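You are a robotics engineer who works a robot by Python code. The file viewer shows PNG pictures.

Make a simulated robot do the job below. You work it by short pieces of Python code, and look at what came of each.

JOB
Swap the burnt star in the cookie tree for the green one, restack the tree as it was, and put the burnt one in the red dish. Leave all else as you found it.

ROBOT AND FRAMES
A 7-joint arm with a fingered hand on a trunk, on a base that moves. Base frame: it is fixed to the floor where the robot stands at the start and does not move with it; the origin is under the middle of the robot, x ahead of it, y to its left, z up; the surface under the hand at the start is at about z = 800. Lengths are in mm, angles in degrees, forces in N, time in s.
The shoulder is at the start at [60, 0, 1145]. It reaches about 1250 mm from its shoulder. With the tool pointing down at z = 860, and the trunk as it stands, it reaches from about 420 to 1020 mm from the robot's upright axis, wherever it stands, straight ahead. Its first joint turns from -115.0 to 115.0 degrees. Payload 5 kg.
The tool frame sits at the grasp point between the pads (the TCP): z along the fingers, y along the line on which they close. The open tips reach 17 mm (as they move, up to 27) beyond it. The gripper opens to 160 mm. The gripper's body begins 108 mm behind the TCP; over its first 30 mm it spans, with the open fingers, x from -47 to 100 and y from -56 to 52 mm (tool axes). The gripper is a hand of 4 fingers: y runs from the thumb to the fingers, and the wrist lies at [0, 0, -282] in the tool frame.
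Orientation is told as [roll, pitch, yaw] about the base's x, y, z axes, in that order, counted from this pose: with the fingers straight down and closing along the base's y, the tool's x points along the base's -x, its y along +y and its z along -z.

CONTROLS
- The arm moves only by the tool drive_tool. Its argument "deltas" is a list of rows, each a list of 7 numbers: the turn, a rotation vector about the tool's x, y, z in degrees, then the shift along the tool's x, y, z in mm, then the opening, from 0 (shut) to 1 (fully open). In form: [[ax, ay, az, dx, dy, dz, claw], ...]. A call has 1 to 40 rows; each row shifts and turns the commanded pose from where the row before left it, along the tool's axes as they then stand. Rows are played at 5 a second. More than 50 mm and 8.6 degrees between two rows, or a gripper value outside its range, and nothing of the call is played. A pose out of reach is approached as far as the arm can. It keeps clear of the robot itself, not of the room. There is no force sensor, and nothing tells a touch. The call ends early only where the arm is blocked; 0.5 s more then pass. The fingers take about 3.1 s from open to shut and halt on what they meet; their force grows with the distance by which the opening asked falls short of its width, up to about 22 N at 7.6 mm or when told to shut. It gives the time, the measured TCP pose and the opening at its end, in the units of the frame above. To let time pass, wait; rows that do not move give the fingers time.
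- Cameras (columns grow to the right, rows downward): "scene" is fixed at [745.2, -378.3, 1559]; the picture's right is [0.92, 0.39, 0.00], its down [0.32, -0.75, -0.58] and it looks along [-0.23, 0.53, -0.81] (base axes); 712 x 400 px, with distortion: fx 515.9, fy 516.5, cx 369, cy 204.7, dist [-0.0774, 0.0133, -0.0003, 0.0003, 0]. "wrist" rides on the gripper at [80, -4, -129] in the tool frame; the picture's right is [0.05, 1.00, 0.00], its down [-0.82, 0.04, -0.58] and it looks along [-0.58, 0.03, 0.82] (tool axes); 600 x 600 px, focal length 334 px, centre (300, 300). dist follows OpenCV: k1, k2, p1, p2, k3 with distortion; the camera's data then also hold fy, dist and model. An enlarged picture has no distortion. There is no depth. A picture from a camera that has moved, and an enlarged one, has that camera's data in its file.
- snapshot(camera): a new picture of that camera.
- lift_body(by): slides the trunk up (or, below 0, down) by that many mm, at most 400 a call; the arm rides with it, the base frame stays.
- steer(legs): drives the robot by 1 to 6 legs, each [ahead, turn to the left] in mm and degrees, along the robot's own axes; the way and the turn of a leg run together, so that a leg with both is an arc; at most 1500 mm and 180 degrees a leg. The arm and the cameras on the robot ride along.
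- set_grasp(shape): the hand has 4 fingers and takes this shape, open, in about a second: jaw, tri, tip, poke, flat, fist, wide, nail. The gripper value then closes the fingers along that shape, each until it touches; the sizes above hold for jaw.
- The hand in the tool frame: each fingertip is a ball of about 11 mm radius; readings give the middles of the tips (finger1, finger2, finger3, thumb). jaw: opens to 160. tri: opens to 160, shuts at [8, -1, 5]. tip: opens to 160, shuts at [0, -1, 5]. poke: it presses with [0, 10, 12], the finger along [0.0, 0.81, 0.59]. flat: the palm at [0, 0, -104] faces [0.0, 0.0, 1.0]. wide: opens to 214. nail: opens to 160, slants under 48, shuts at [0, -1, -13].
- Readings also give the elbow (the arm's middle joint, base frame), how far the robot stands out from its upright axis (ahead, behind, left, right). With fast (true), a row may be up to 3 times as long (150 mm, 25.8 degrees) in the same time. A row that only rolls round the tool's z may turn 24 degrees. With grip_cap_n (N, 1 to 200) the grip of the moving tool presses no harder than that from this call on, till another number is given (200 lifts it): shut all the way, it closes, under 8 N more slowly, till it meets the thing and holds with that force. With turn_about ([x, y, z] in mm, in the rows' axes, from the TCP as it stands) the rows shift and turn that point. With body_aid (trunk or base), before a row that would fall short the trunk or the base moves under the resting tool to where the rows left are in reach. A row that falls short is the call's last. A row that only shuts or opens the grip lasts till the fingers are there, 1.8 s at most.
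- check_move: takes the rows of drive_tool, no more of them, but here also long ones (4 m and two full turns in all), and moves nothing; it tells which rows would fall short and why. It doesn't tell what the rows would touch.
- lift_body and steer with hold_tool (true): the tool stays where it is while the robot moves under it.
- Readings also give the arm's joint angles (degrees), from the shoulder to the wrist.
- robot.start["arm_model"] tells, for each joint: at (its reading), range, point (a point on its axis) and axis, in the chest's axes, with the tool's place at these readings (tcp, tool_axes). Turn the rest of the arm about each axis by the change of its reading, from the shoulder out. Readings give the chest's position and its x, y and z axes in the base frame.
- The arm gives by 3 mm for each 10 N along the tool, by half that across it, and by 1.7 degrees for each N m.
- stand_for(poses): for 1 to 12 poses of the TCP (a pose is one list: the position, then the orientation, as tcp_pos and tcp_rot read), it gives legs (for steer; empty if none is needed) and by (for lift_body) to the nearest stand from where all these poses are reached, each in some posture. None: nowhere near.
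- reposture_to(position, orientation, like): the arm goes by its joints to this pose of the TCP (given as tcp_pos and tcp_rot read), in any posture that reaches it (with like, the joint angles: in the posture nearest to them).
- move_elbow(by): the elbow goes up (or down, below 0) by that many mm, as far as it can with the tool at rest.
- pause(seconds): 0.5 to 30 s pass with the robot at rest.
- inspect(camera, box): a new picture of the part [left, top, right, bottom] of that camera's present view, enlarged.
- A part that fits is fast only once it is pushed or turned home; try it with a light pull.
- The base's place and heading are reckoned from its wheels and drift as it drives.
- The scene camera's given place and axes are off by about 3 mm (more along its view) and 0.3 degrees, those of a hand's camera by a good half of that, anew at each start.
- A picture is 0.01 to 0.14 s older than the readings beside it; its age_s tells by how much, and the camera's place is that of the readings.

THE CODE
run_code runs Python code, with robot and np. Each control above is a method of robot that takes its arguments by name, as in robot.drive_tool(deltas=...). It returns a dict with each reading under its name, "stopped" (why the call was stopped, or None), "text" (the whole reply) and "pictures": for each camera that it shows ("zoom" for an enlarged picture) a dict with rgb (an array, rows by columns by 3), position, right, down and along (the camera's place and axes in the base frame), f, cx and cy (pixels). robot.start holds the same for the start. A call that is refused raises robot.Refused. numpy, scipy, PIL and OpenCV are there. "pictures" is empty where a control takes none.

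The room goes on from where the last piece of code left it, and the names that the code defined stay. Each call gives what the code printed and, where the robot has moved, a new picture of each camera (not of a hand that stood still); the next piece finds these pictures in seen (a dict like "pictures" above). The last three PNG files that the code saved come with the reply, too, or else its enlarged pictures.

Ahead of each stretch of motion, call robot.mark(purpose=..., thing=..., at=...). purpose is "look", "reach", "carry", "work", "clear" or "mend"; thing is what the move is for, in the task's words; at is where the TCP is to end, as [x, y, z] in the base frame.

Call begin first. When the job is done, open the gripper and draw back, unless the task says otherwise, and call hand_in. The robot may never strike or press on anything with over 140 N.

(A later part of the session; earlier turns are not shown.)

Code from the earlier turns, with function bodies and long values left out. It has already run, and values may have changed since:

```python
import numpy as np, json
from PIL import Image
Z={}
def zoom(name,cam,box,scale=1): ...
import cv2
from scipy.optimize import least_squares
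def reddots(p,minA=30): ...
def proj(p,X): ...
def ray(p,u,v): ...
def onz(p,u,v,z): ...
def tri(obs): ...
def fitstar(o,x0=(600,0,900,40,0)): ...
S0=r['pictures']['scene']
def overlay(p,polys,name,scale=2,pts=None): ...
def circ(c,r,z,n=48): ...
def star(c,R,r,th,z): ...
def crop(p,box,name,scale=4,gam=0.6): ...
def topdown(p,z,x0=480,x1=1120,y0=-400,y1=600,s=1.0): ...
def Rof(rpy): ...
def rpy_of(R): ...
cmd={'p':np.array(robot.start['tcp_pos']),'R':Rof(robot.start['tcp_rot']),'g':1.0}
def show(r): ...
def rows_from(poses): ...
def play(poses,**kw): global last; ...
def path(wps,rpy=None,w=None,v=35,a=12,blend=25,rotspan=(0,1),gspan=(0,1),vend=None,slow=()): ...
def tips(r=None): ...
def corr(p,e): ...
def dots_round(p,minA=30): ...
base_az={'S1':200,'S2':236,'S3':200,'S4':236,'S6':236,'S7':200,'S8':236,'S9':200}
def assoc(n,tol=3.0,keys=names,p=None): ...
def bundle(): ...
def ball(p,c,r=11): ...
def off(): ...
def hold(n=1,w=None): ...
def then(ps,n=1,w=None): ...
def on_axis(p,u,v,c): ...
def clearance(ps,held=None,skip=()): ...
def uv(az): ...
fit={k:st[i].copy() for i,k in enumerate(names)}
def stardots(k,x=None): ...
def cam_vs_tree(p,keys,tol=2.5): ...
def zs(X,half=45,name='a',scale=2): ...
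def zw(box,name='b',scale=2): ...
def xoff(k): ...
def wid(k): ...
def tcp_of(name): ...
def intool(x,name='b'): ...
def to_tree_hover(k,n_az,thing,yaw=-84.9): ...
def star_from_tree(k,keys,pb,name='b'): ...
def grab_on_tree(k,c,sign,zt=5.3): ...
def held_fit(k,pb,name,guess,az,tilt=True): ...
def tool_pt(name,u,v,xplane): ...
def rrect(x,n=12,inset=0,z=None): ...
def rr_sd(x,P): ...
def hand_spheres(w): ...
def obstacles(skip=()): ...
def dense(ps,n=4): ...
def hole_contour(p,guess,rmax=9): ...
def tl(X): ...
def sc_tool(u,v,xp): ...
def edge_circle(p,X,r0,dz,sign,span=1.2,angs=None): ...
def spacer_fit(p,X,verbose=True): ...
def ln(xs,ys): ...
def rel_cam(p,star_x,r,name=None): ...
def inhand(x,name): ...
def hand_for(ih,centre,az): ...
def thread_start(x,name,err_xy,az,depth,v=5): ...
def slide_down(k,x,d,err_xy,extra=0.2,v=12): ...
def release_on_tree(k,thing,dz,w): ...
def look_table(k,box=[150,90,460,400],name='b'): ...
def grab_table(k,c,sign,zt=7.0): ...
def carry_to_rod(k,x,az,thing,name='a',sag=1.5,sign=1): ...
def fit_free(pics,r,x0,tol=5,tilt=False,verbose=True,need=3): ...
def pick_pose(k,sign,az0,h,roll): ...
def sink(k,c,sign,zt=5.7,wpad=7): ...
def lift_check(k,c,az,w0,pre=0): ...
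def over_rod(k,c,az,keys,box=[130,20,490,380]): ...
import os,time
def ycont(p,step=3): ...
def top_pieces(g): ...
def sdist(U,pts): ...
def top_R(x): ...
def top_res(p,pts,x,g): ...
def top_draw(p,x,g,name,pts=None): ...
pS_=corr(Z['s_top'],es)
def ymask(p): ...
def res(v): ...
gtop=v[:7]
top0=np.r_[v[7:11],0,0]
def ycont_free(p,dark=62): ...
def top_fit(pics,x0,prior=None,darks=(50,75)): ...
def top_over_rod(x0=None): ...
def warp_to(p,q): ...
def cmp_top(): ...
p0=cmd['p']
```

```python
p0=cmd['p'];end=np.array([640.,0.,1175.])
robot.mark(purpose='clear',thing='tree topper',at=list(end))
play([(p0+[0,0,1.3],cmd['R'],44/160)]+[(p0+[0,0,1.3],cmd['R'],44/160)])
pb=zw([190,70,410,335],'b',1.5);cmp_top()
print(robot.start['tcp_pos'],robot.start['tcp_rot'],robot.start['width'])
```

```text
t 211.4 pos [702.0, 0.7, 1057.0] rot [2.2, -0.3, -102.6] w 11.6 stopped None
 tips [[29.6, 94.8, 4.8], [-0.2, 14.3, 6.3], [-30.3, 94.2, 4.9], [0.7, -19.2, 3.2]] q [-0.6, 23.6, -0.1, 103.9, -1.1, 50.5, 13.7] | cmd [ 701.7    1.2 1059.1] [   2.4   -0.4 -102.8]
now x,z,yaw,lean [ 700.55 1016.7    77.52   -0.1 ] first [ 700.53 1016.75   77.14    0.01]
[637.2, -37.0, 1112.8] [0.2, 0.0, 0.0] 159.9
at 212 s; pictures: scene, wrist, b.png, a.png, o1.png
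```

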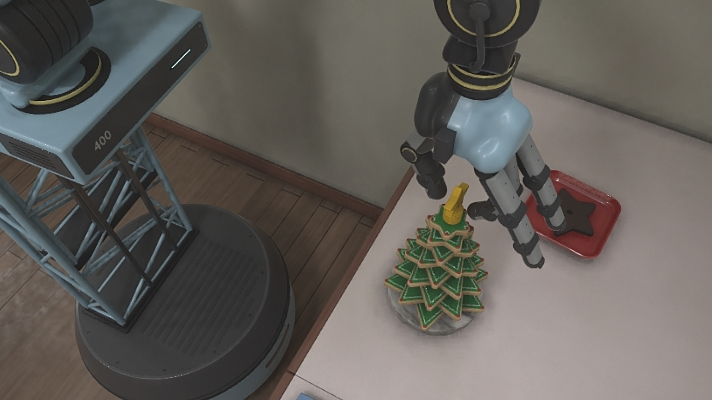

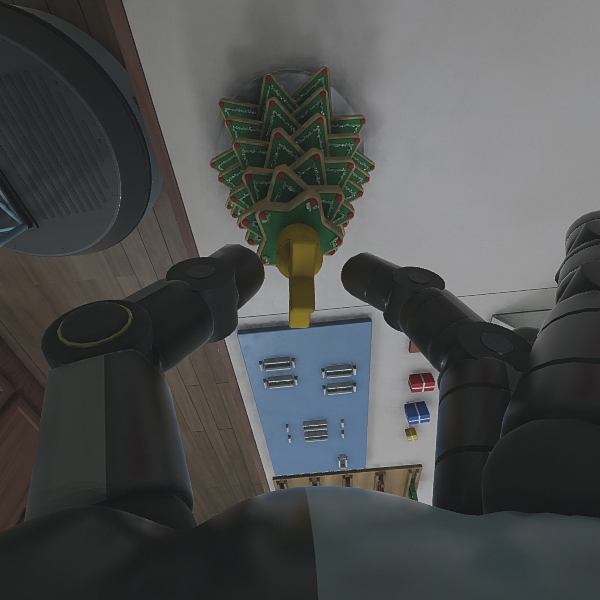

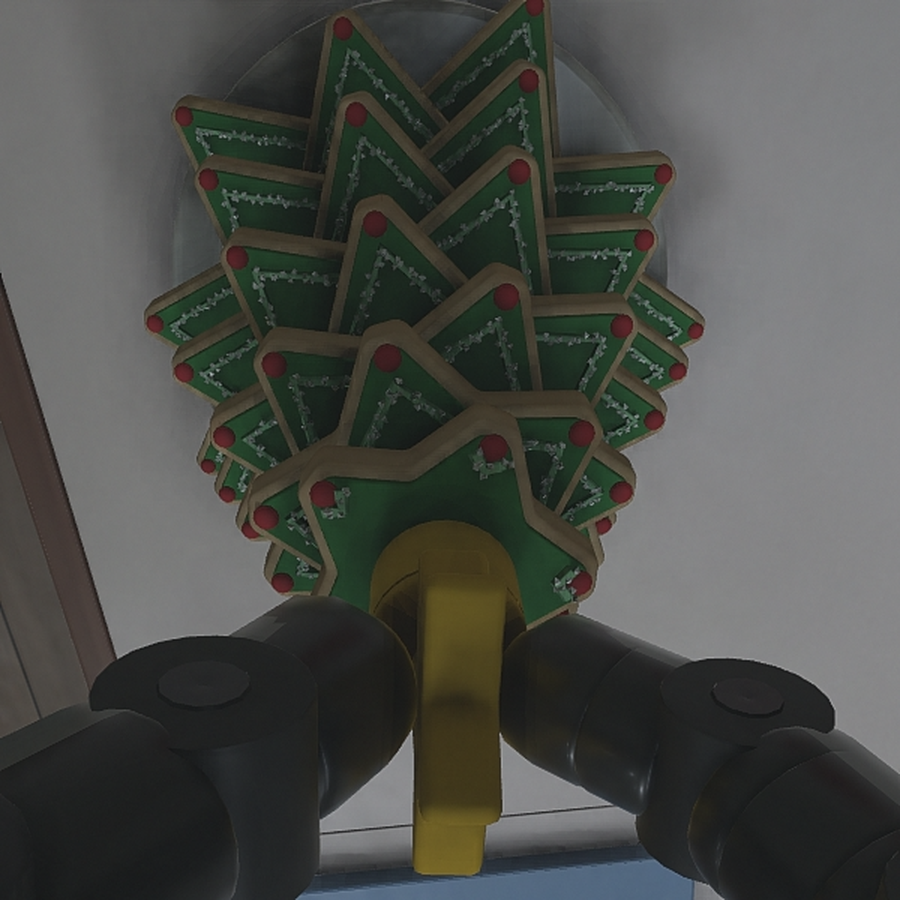

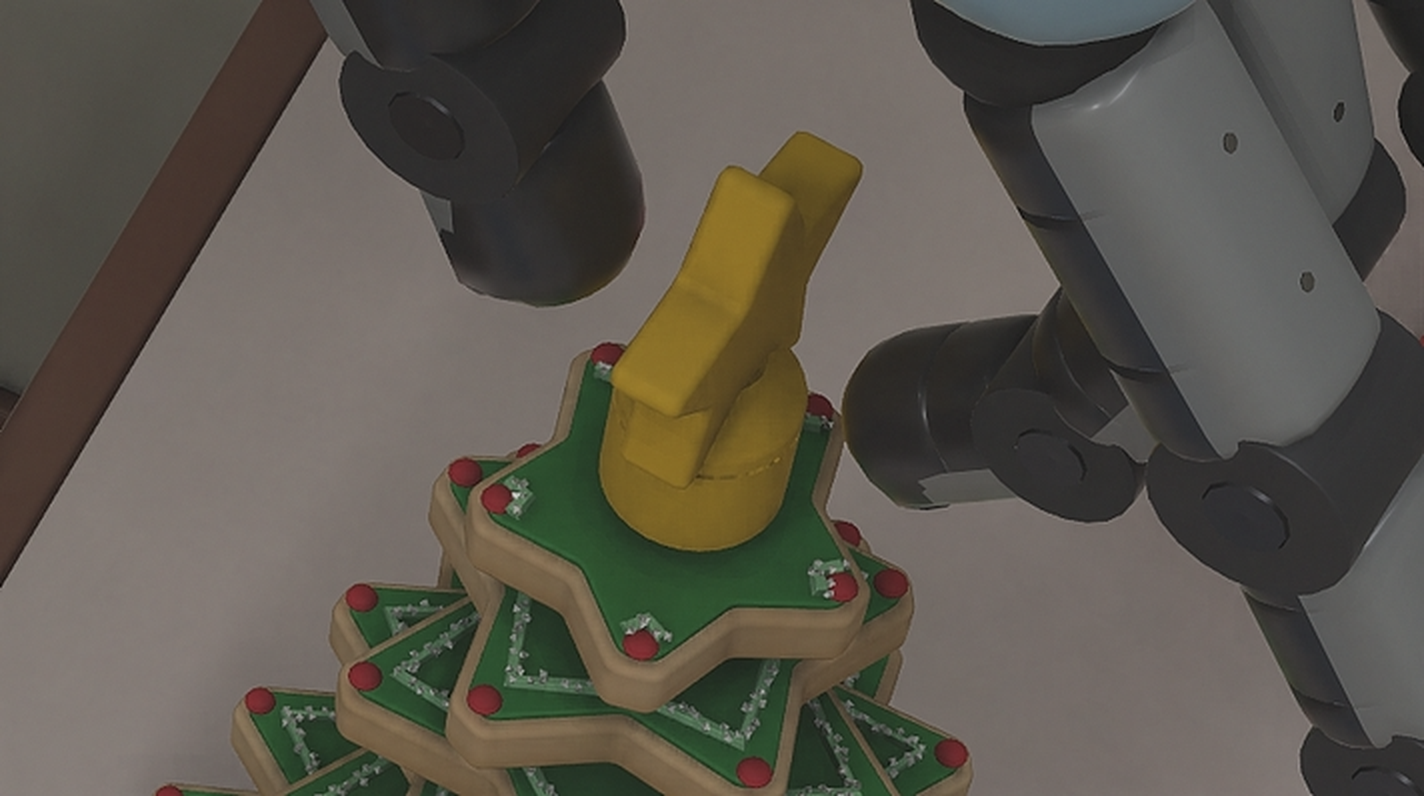

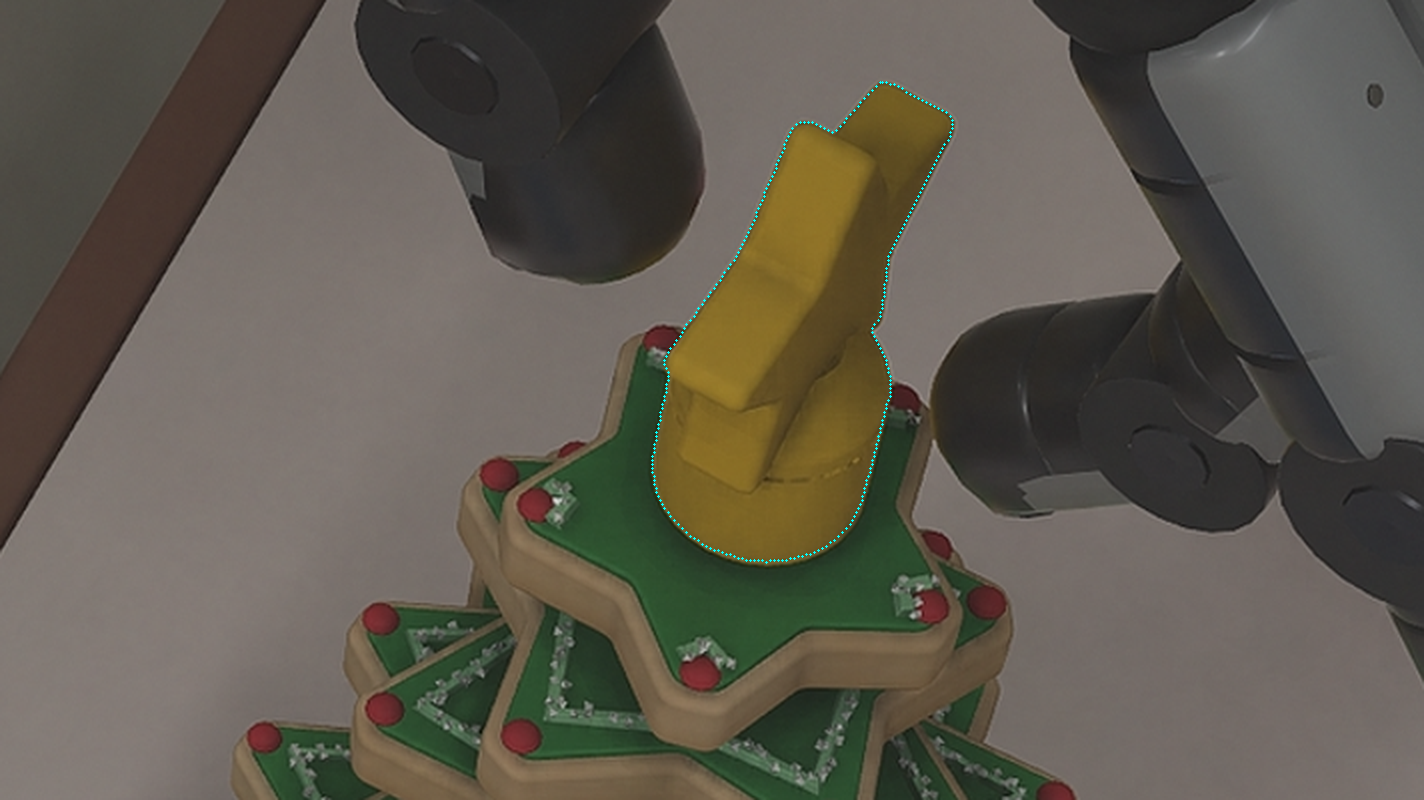

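```python
p0=cmd['p']
ps=path([[p0[0],p0[1],1150],end],rpy=[0,0,-102.5],w=160,v=25,a=8,blend=40,rotspan=(0.3,1),gspan=(0,0.6))
print(len(ps))
play(then(ps,4))
time.sleep(1.0)
r=robot.snapshot(camera='scene');pn=r['pictures']['scene']
A=S0['rgb'].astype(float);B=pn['rgb'].astype(float)
sh=Image.new('RGB',(1424,800));sh.paste(Image.fromarray(S0['rgb']),(0,0));sh.paste(Image.fromarray(pn['rgb']),(712,0))
sh.paste(Image.fromarray(np.clip(abs(A-B*A.mean()/B.mean())*3,0,255).astype(np.uint8)),(0,400));sh.paste(Image.fromarray(robot.snapshot(camera='wrist')['pictures']['wrist']['rgb']).resize((400,400)),(712,400));sh.save('sheet.png')
pa=zs([700,0,925],78,'a')
cc=onz(S0,570,213,810);pd_=zs(cc,50,'c')
for k in ['S1','S2','S3','S4','G','S6','S7','S8','S9']:
    try:
        xx=fit_free([pa],fit[k][3],[*fit[k][:3],base_az[k]+fit[k][4]],tol=4,verbose=False,need=2);xo=on_axis
        print(k,xx.round(1),'model',fit[k][:3].round(1),round(base_az[k]+fit[k][4],1))
    except Exception as ex: print(k,ex)
```

```text
9
t 214.8 pos [640.7, -0.4, 1173.3] rot [0.2, -0.1, -102.7] w 159.0 stopped None
 tips [[29.9, 123.6, -15.1], [-0.5, 91.1, 5.5], [-30.3, 125.2, -14.9], [-0.2, -92.5, 4.0]] q [-0.1, 12.3, -0.1, 104.4, -0.1, 63.1, 12.7] | cmd [ 640.    0. 1175.] [   0.     0.  -102.5]
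S1 [ 699.8   -2.3 1013.6  203.3] model [ 699.8   -1.  1012.2] 203.2
S2 [699.7  -1.1 990.9 238.9] model [699.6  -0.9 990.2] 238.8
S3 [699.9  -2.8 971.4 203.4] model [700.   -1.9 969.1] 203.4
S4 [701.1  -1.9 949.5 239. ] model [701.   -1.3 948.5] 239.0
G [700.6  -1.  928.7 203.1] model [700.5  -0.4 927.5] 203.2
S6 [700.6  -1.5 907.5 239. ] model [700.6  -0.8 906.3] 239.1
S7 [700.6  -0.9 885.2 203. ] model [700.6  -0.8 885.2] 203.1
S8 [700.6  -1.1 864.3 239.1] model [700.6  -0.8 864. ] 239.1
S9 [700.8  -2.  845.5 202.9] model [700.6  -0.8 842.8] 203.1
at 215 s; pictures: scene, wrist, sheet.png, a.png, c.png
```

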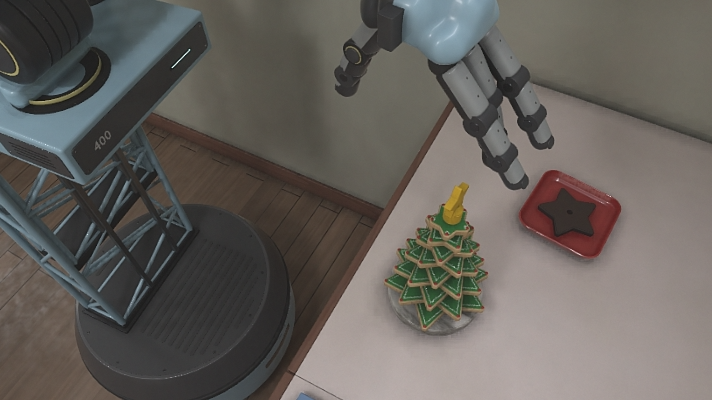

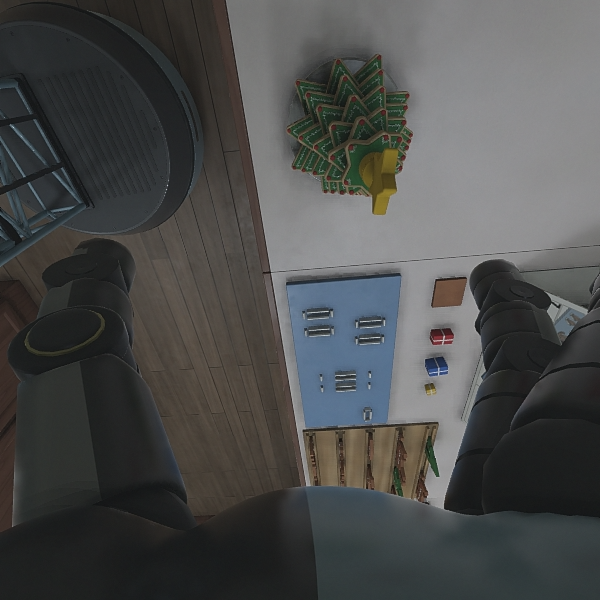

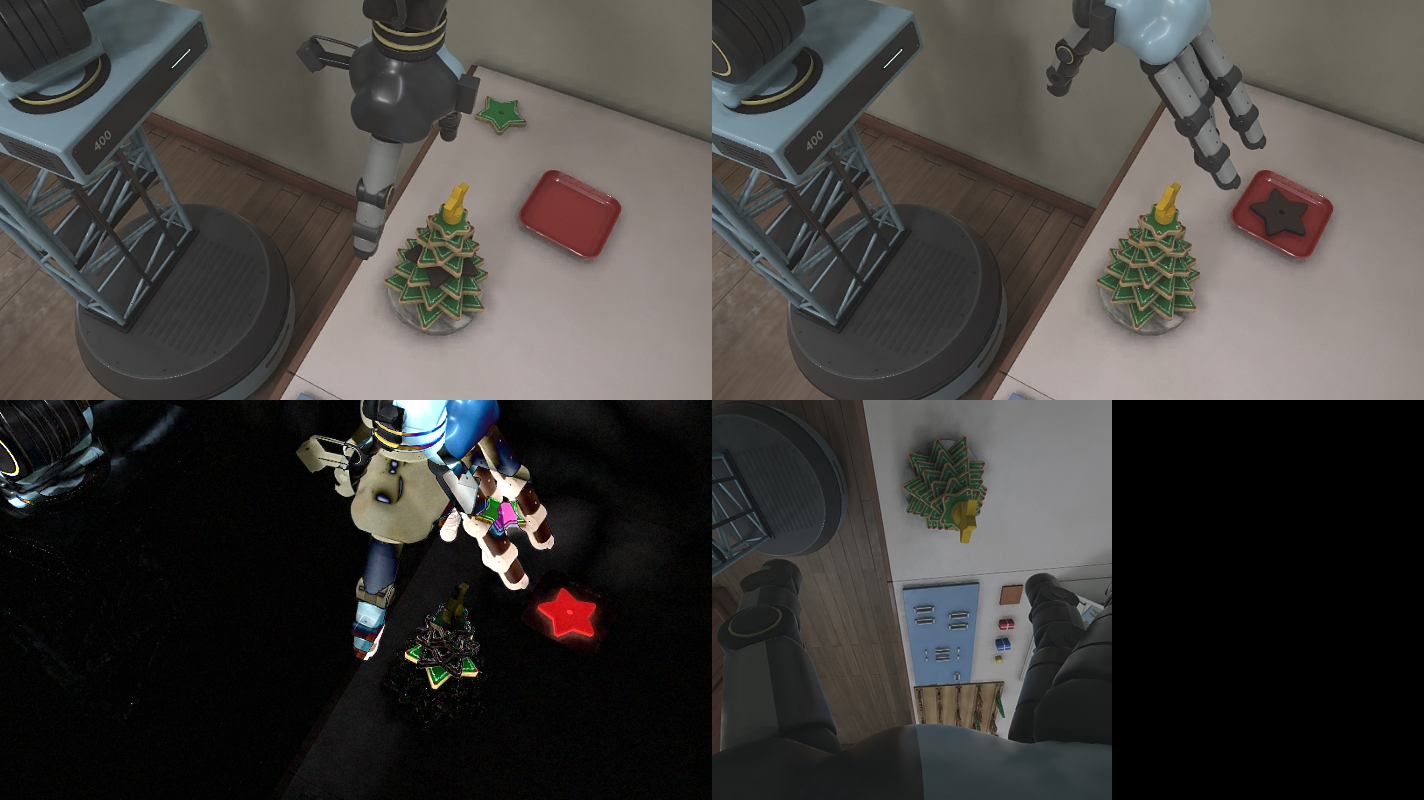

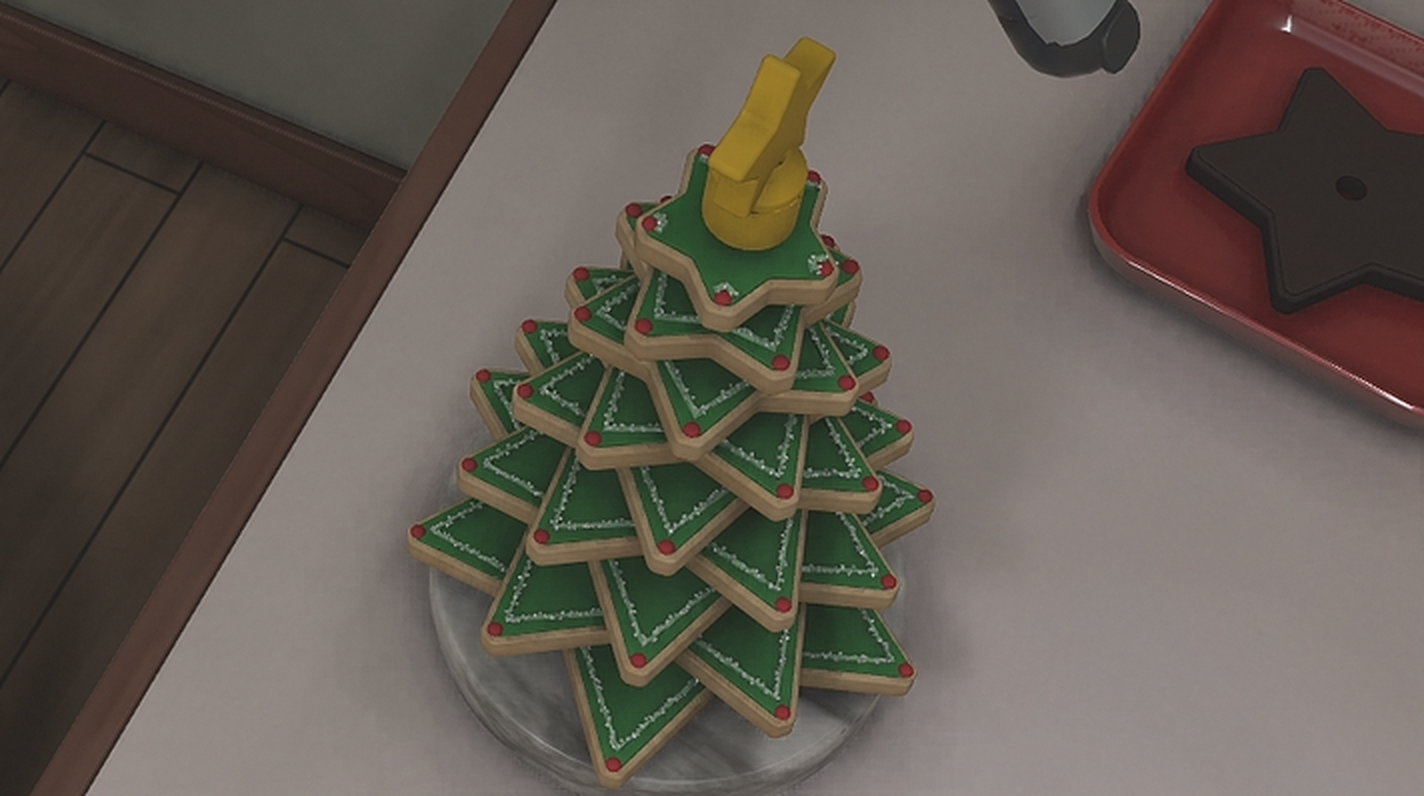

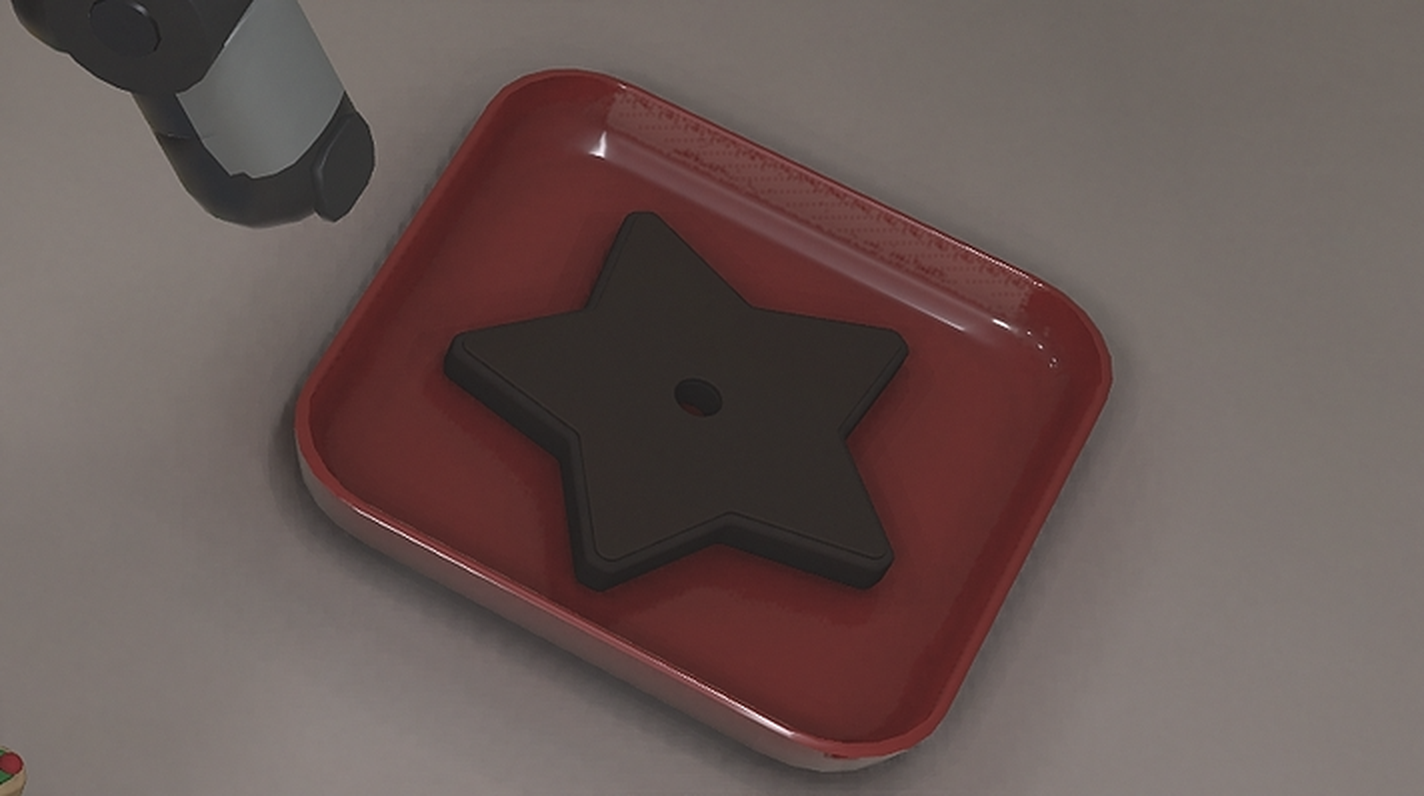

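Request:
hand_in()

```text
Handed in.
```

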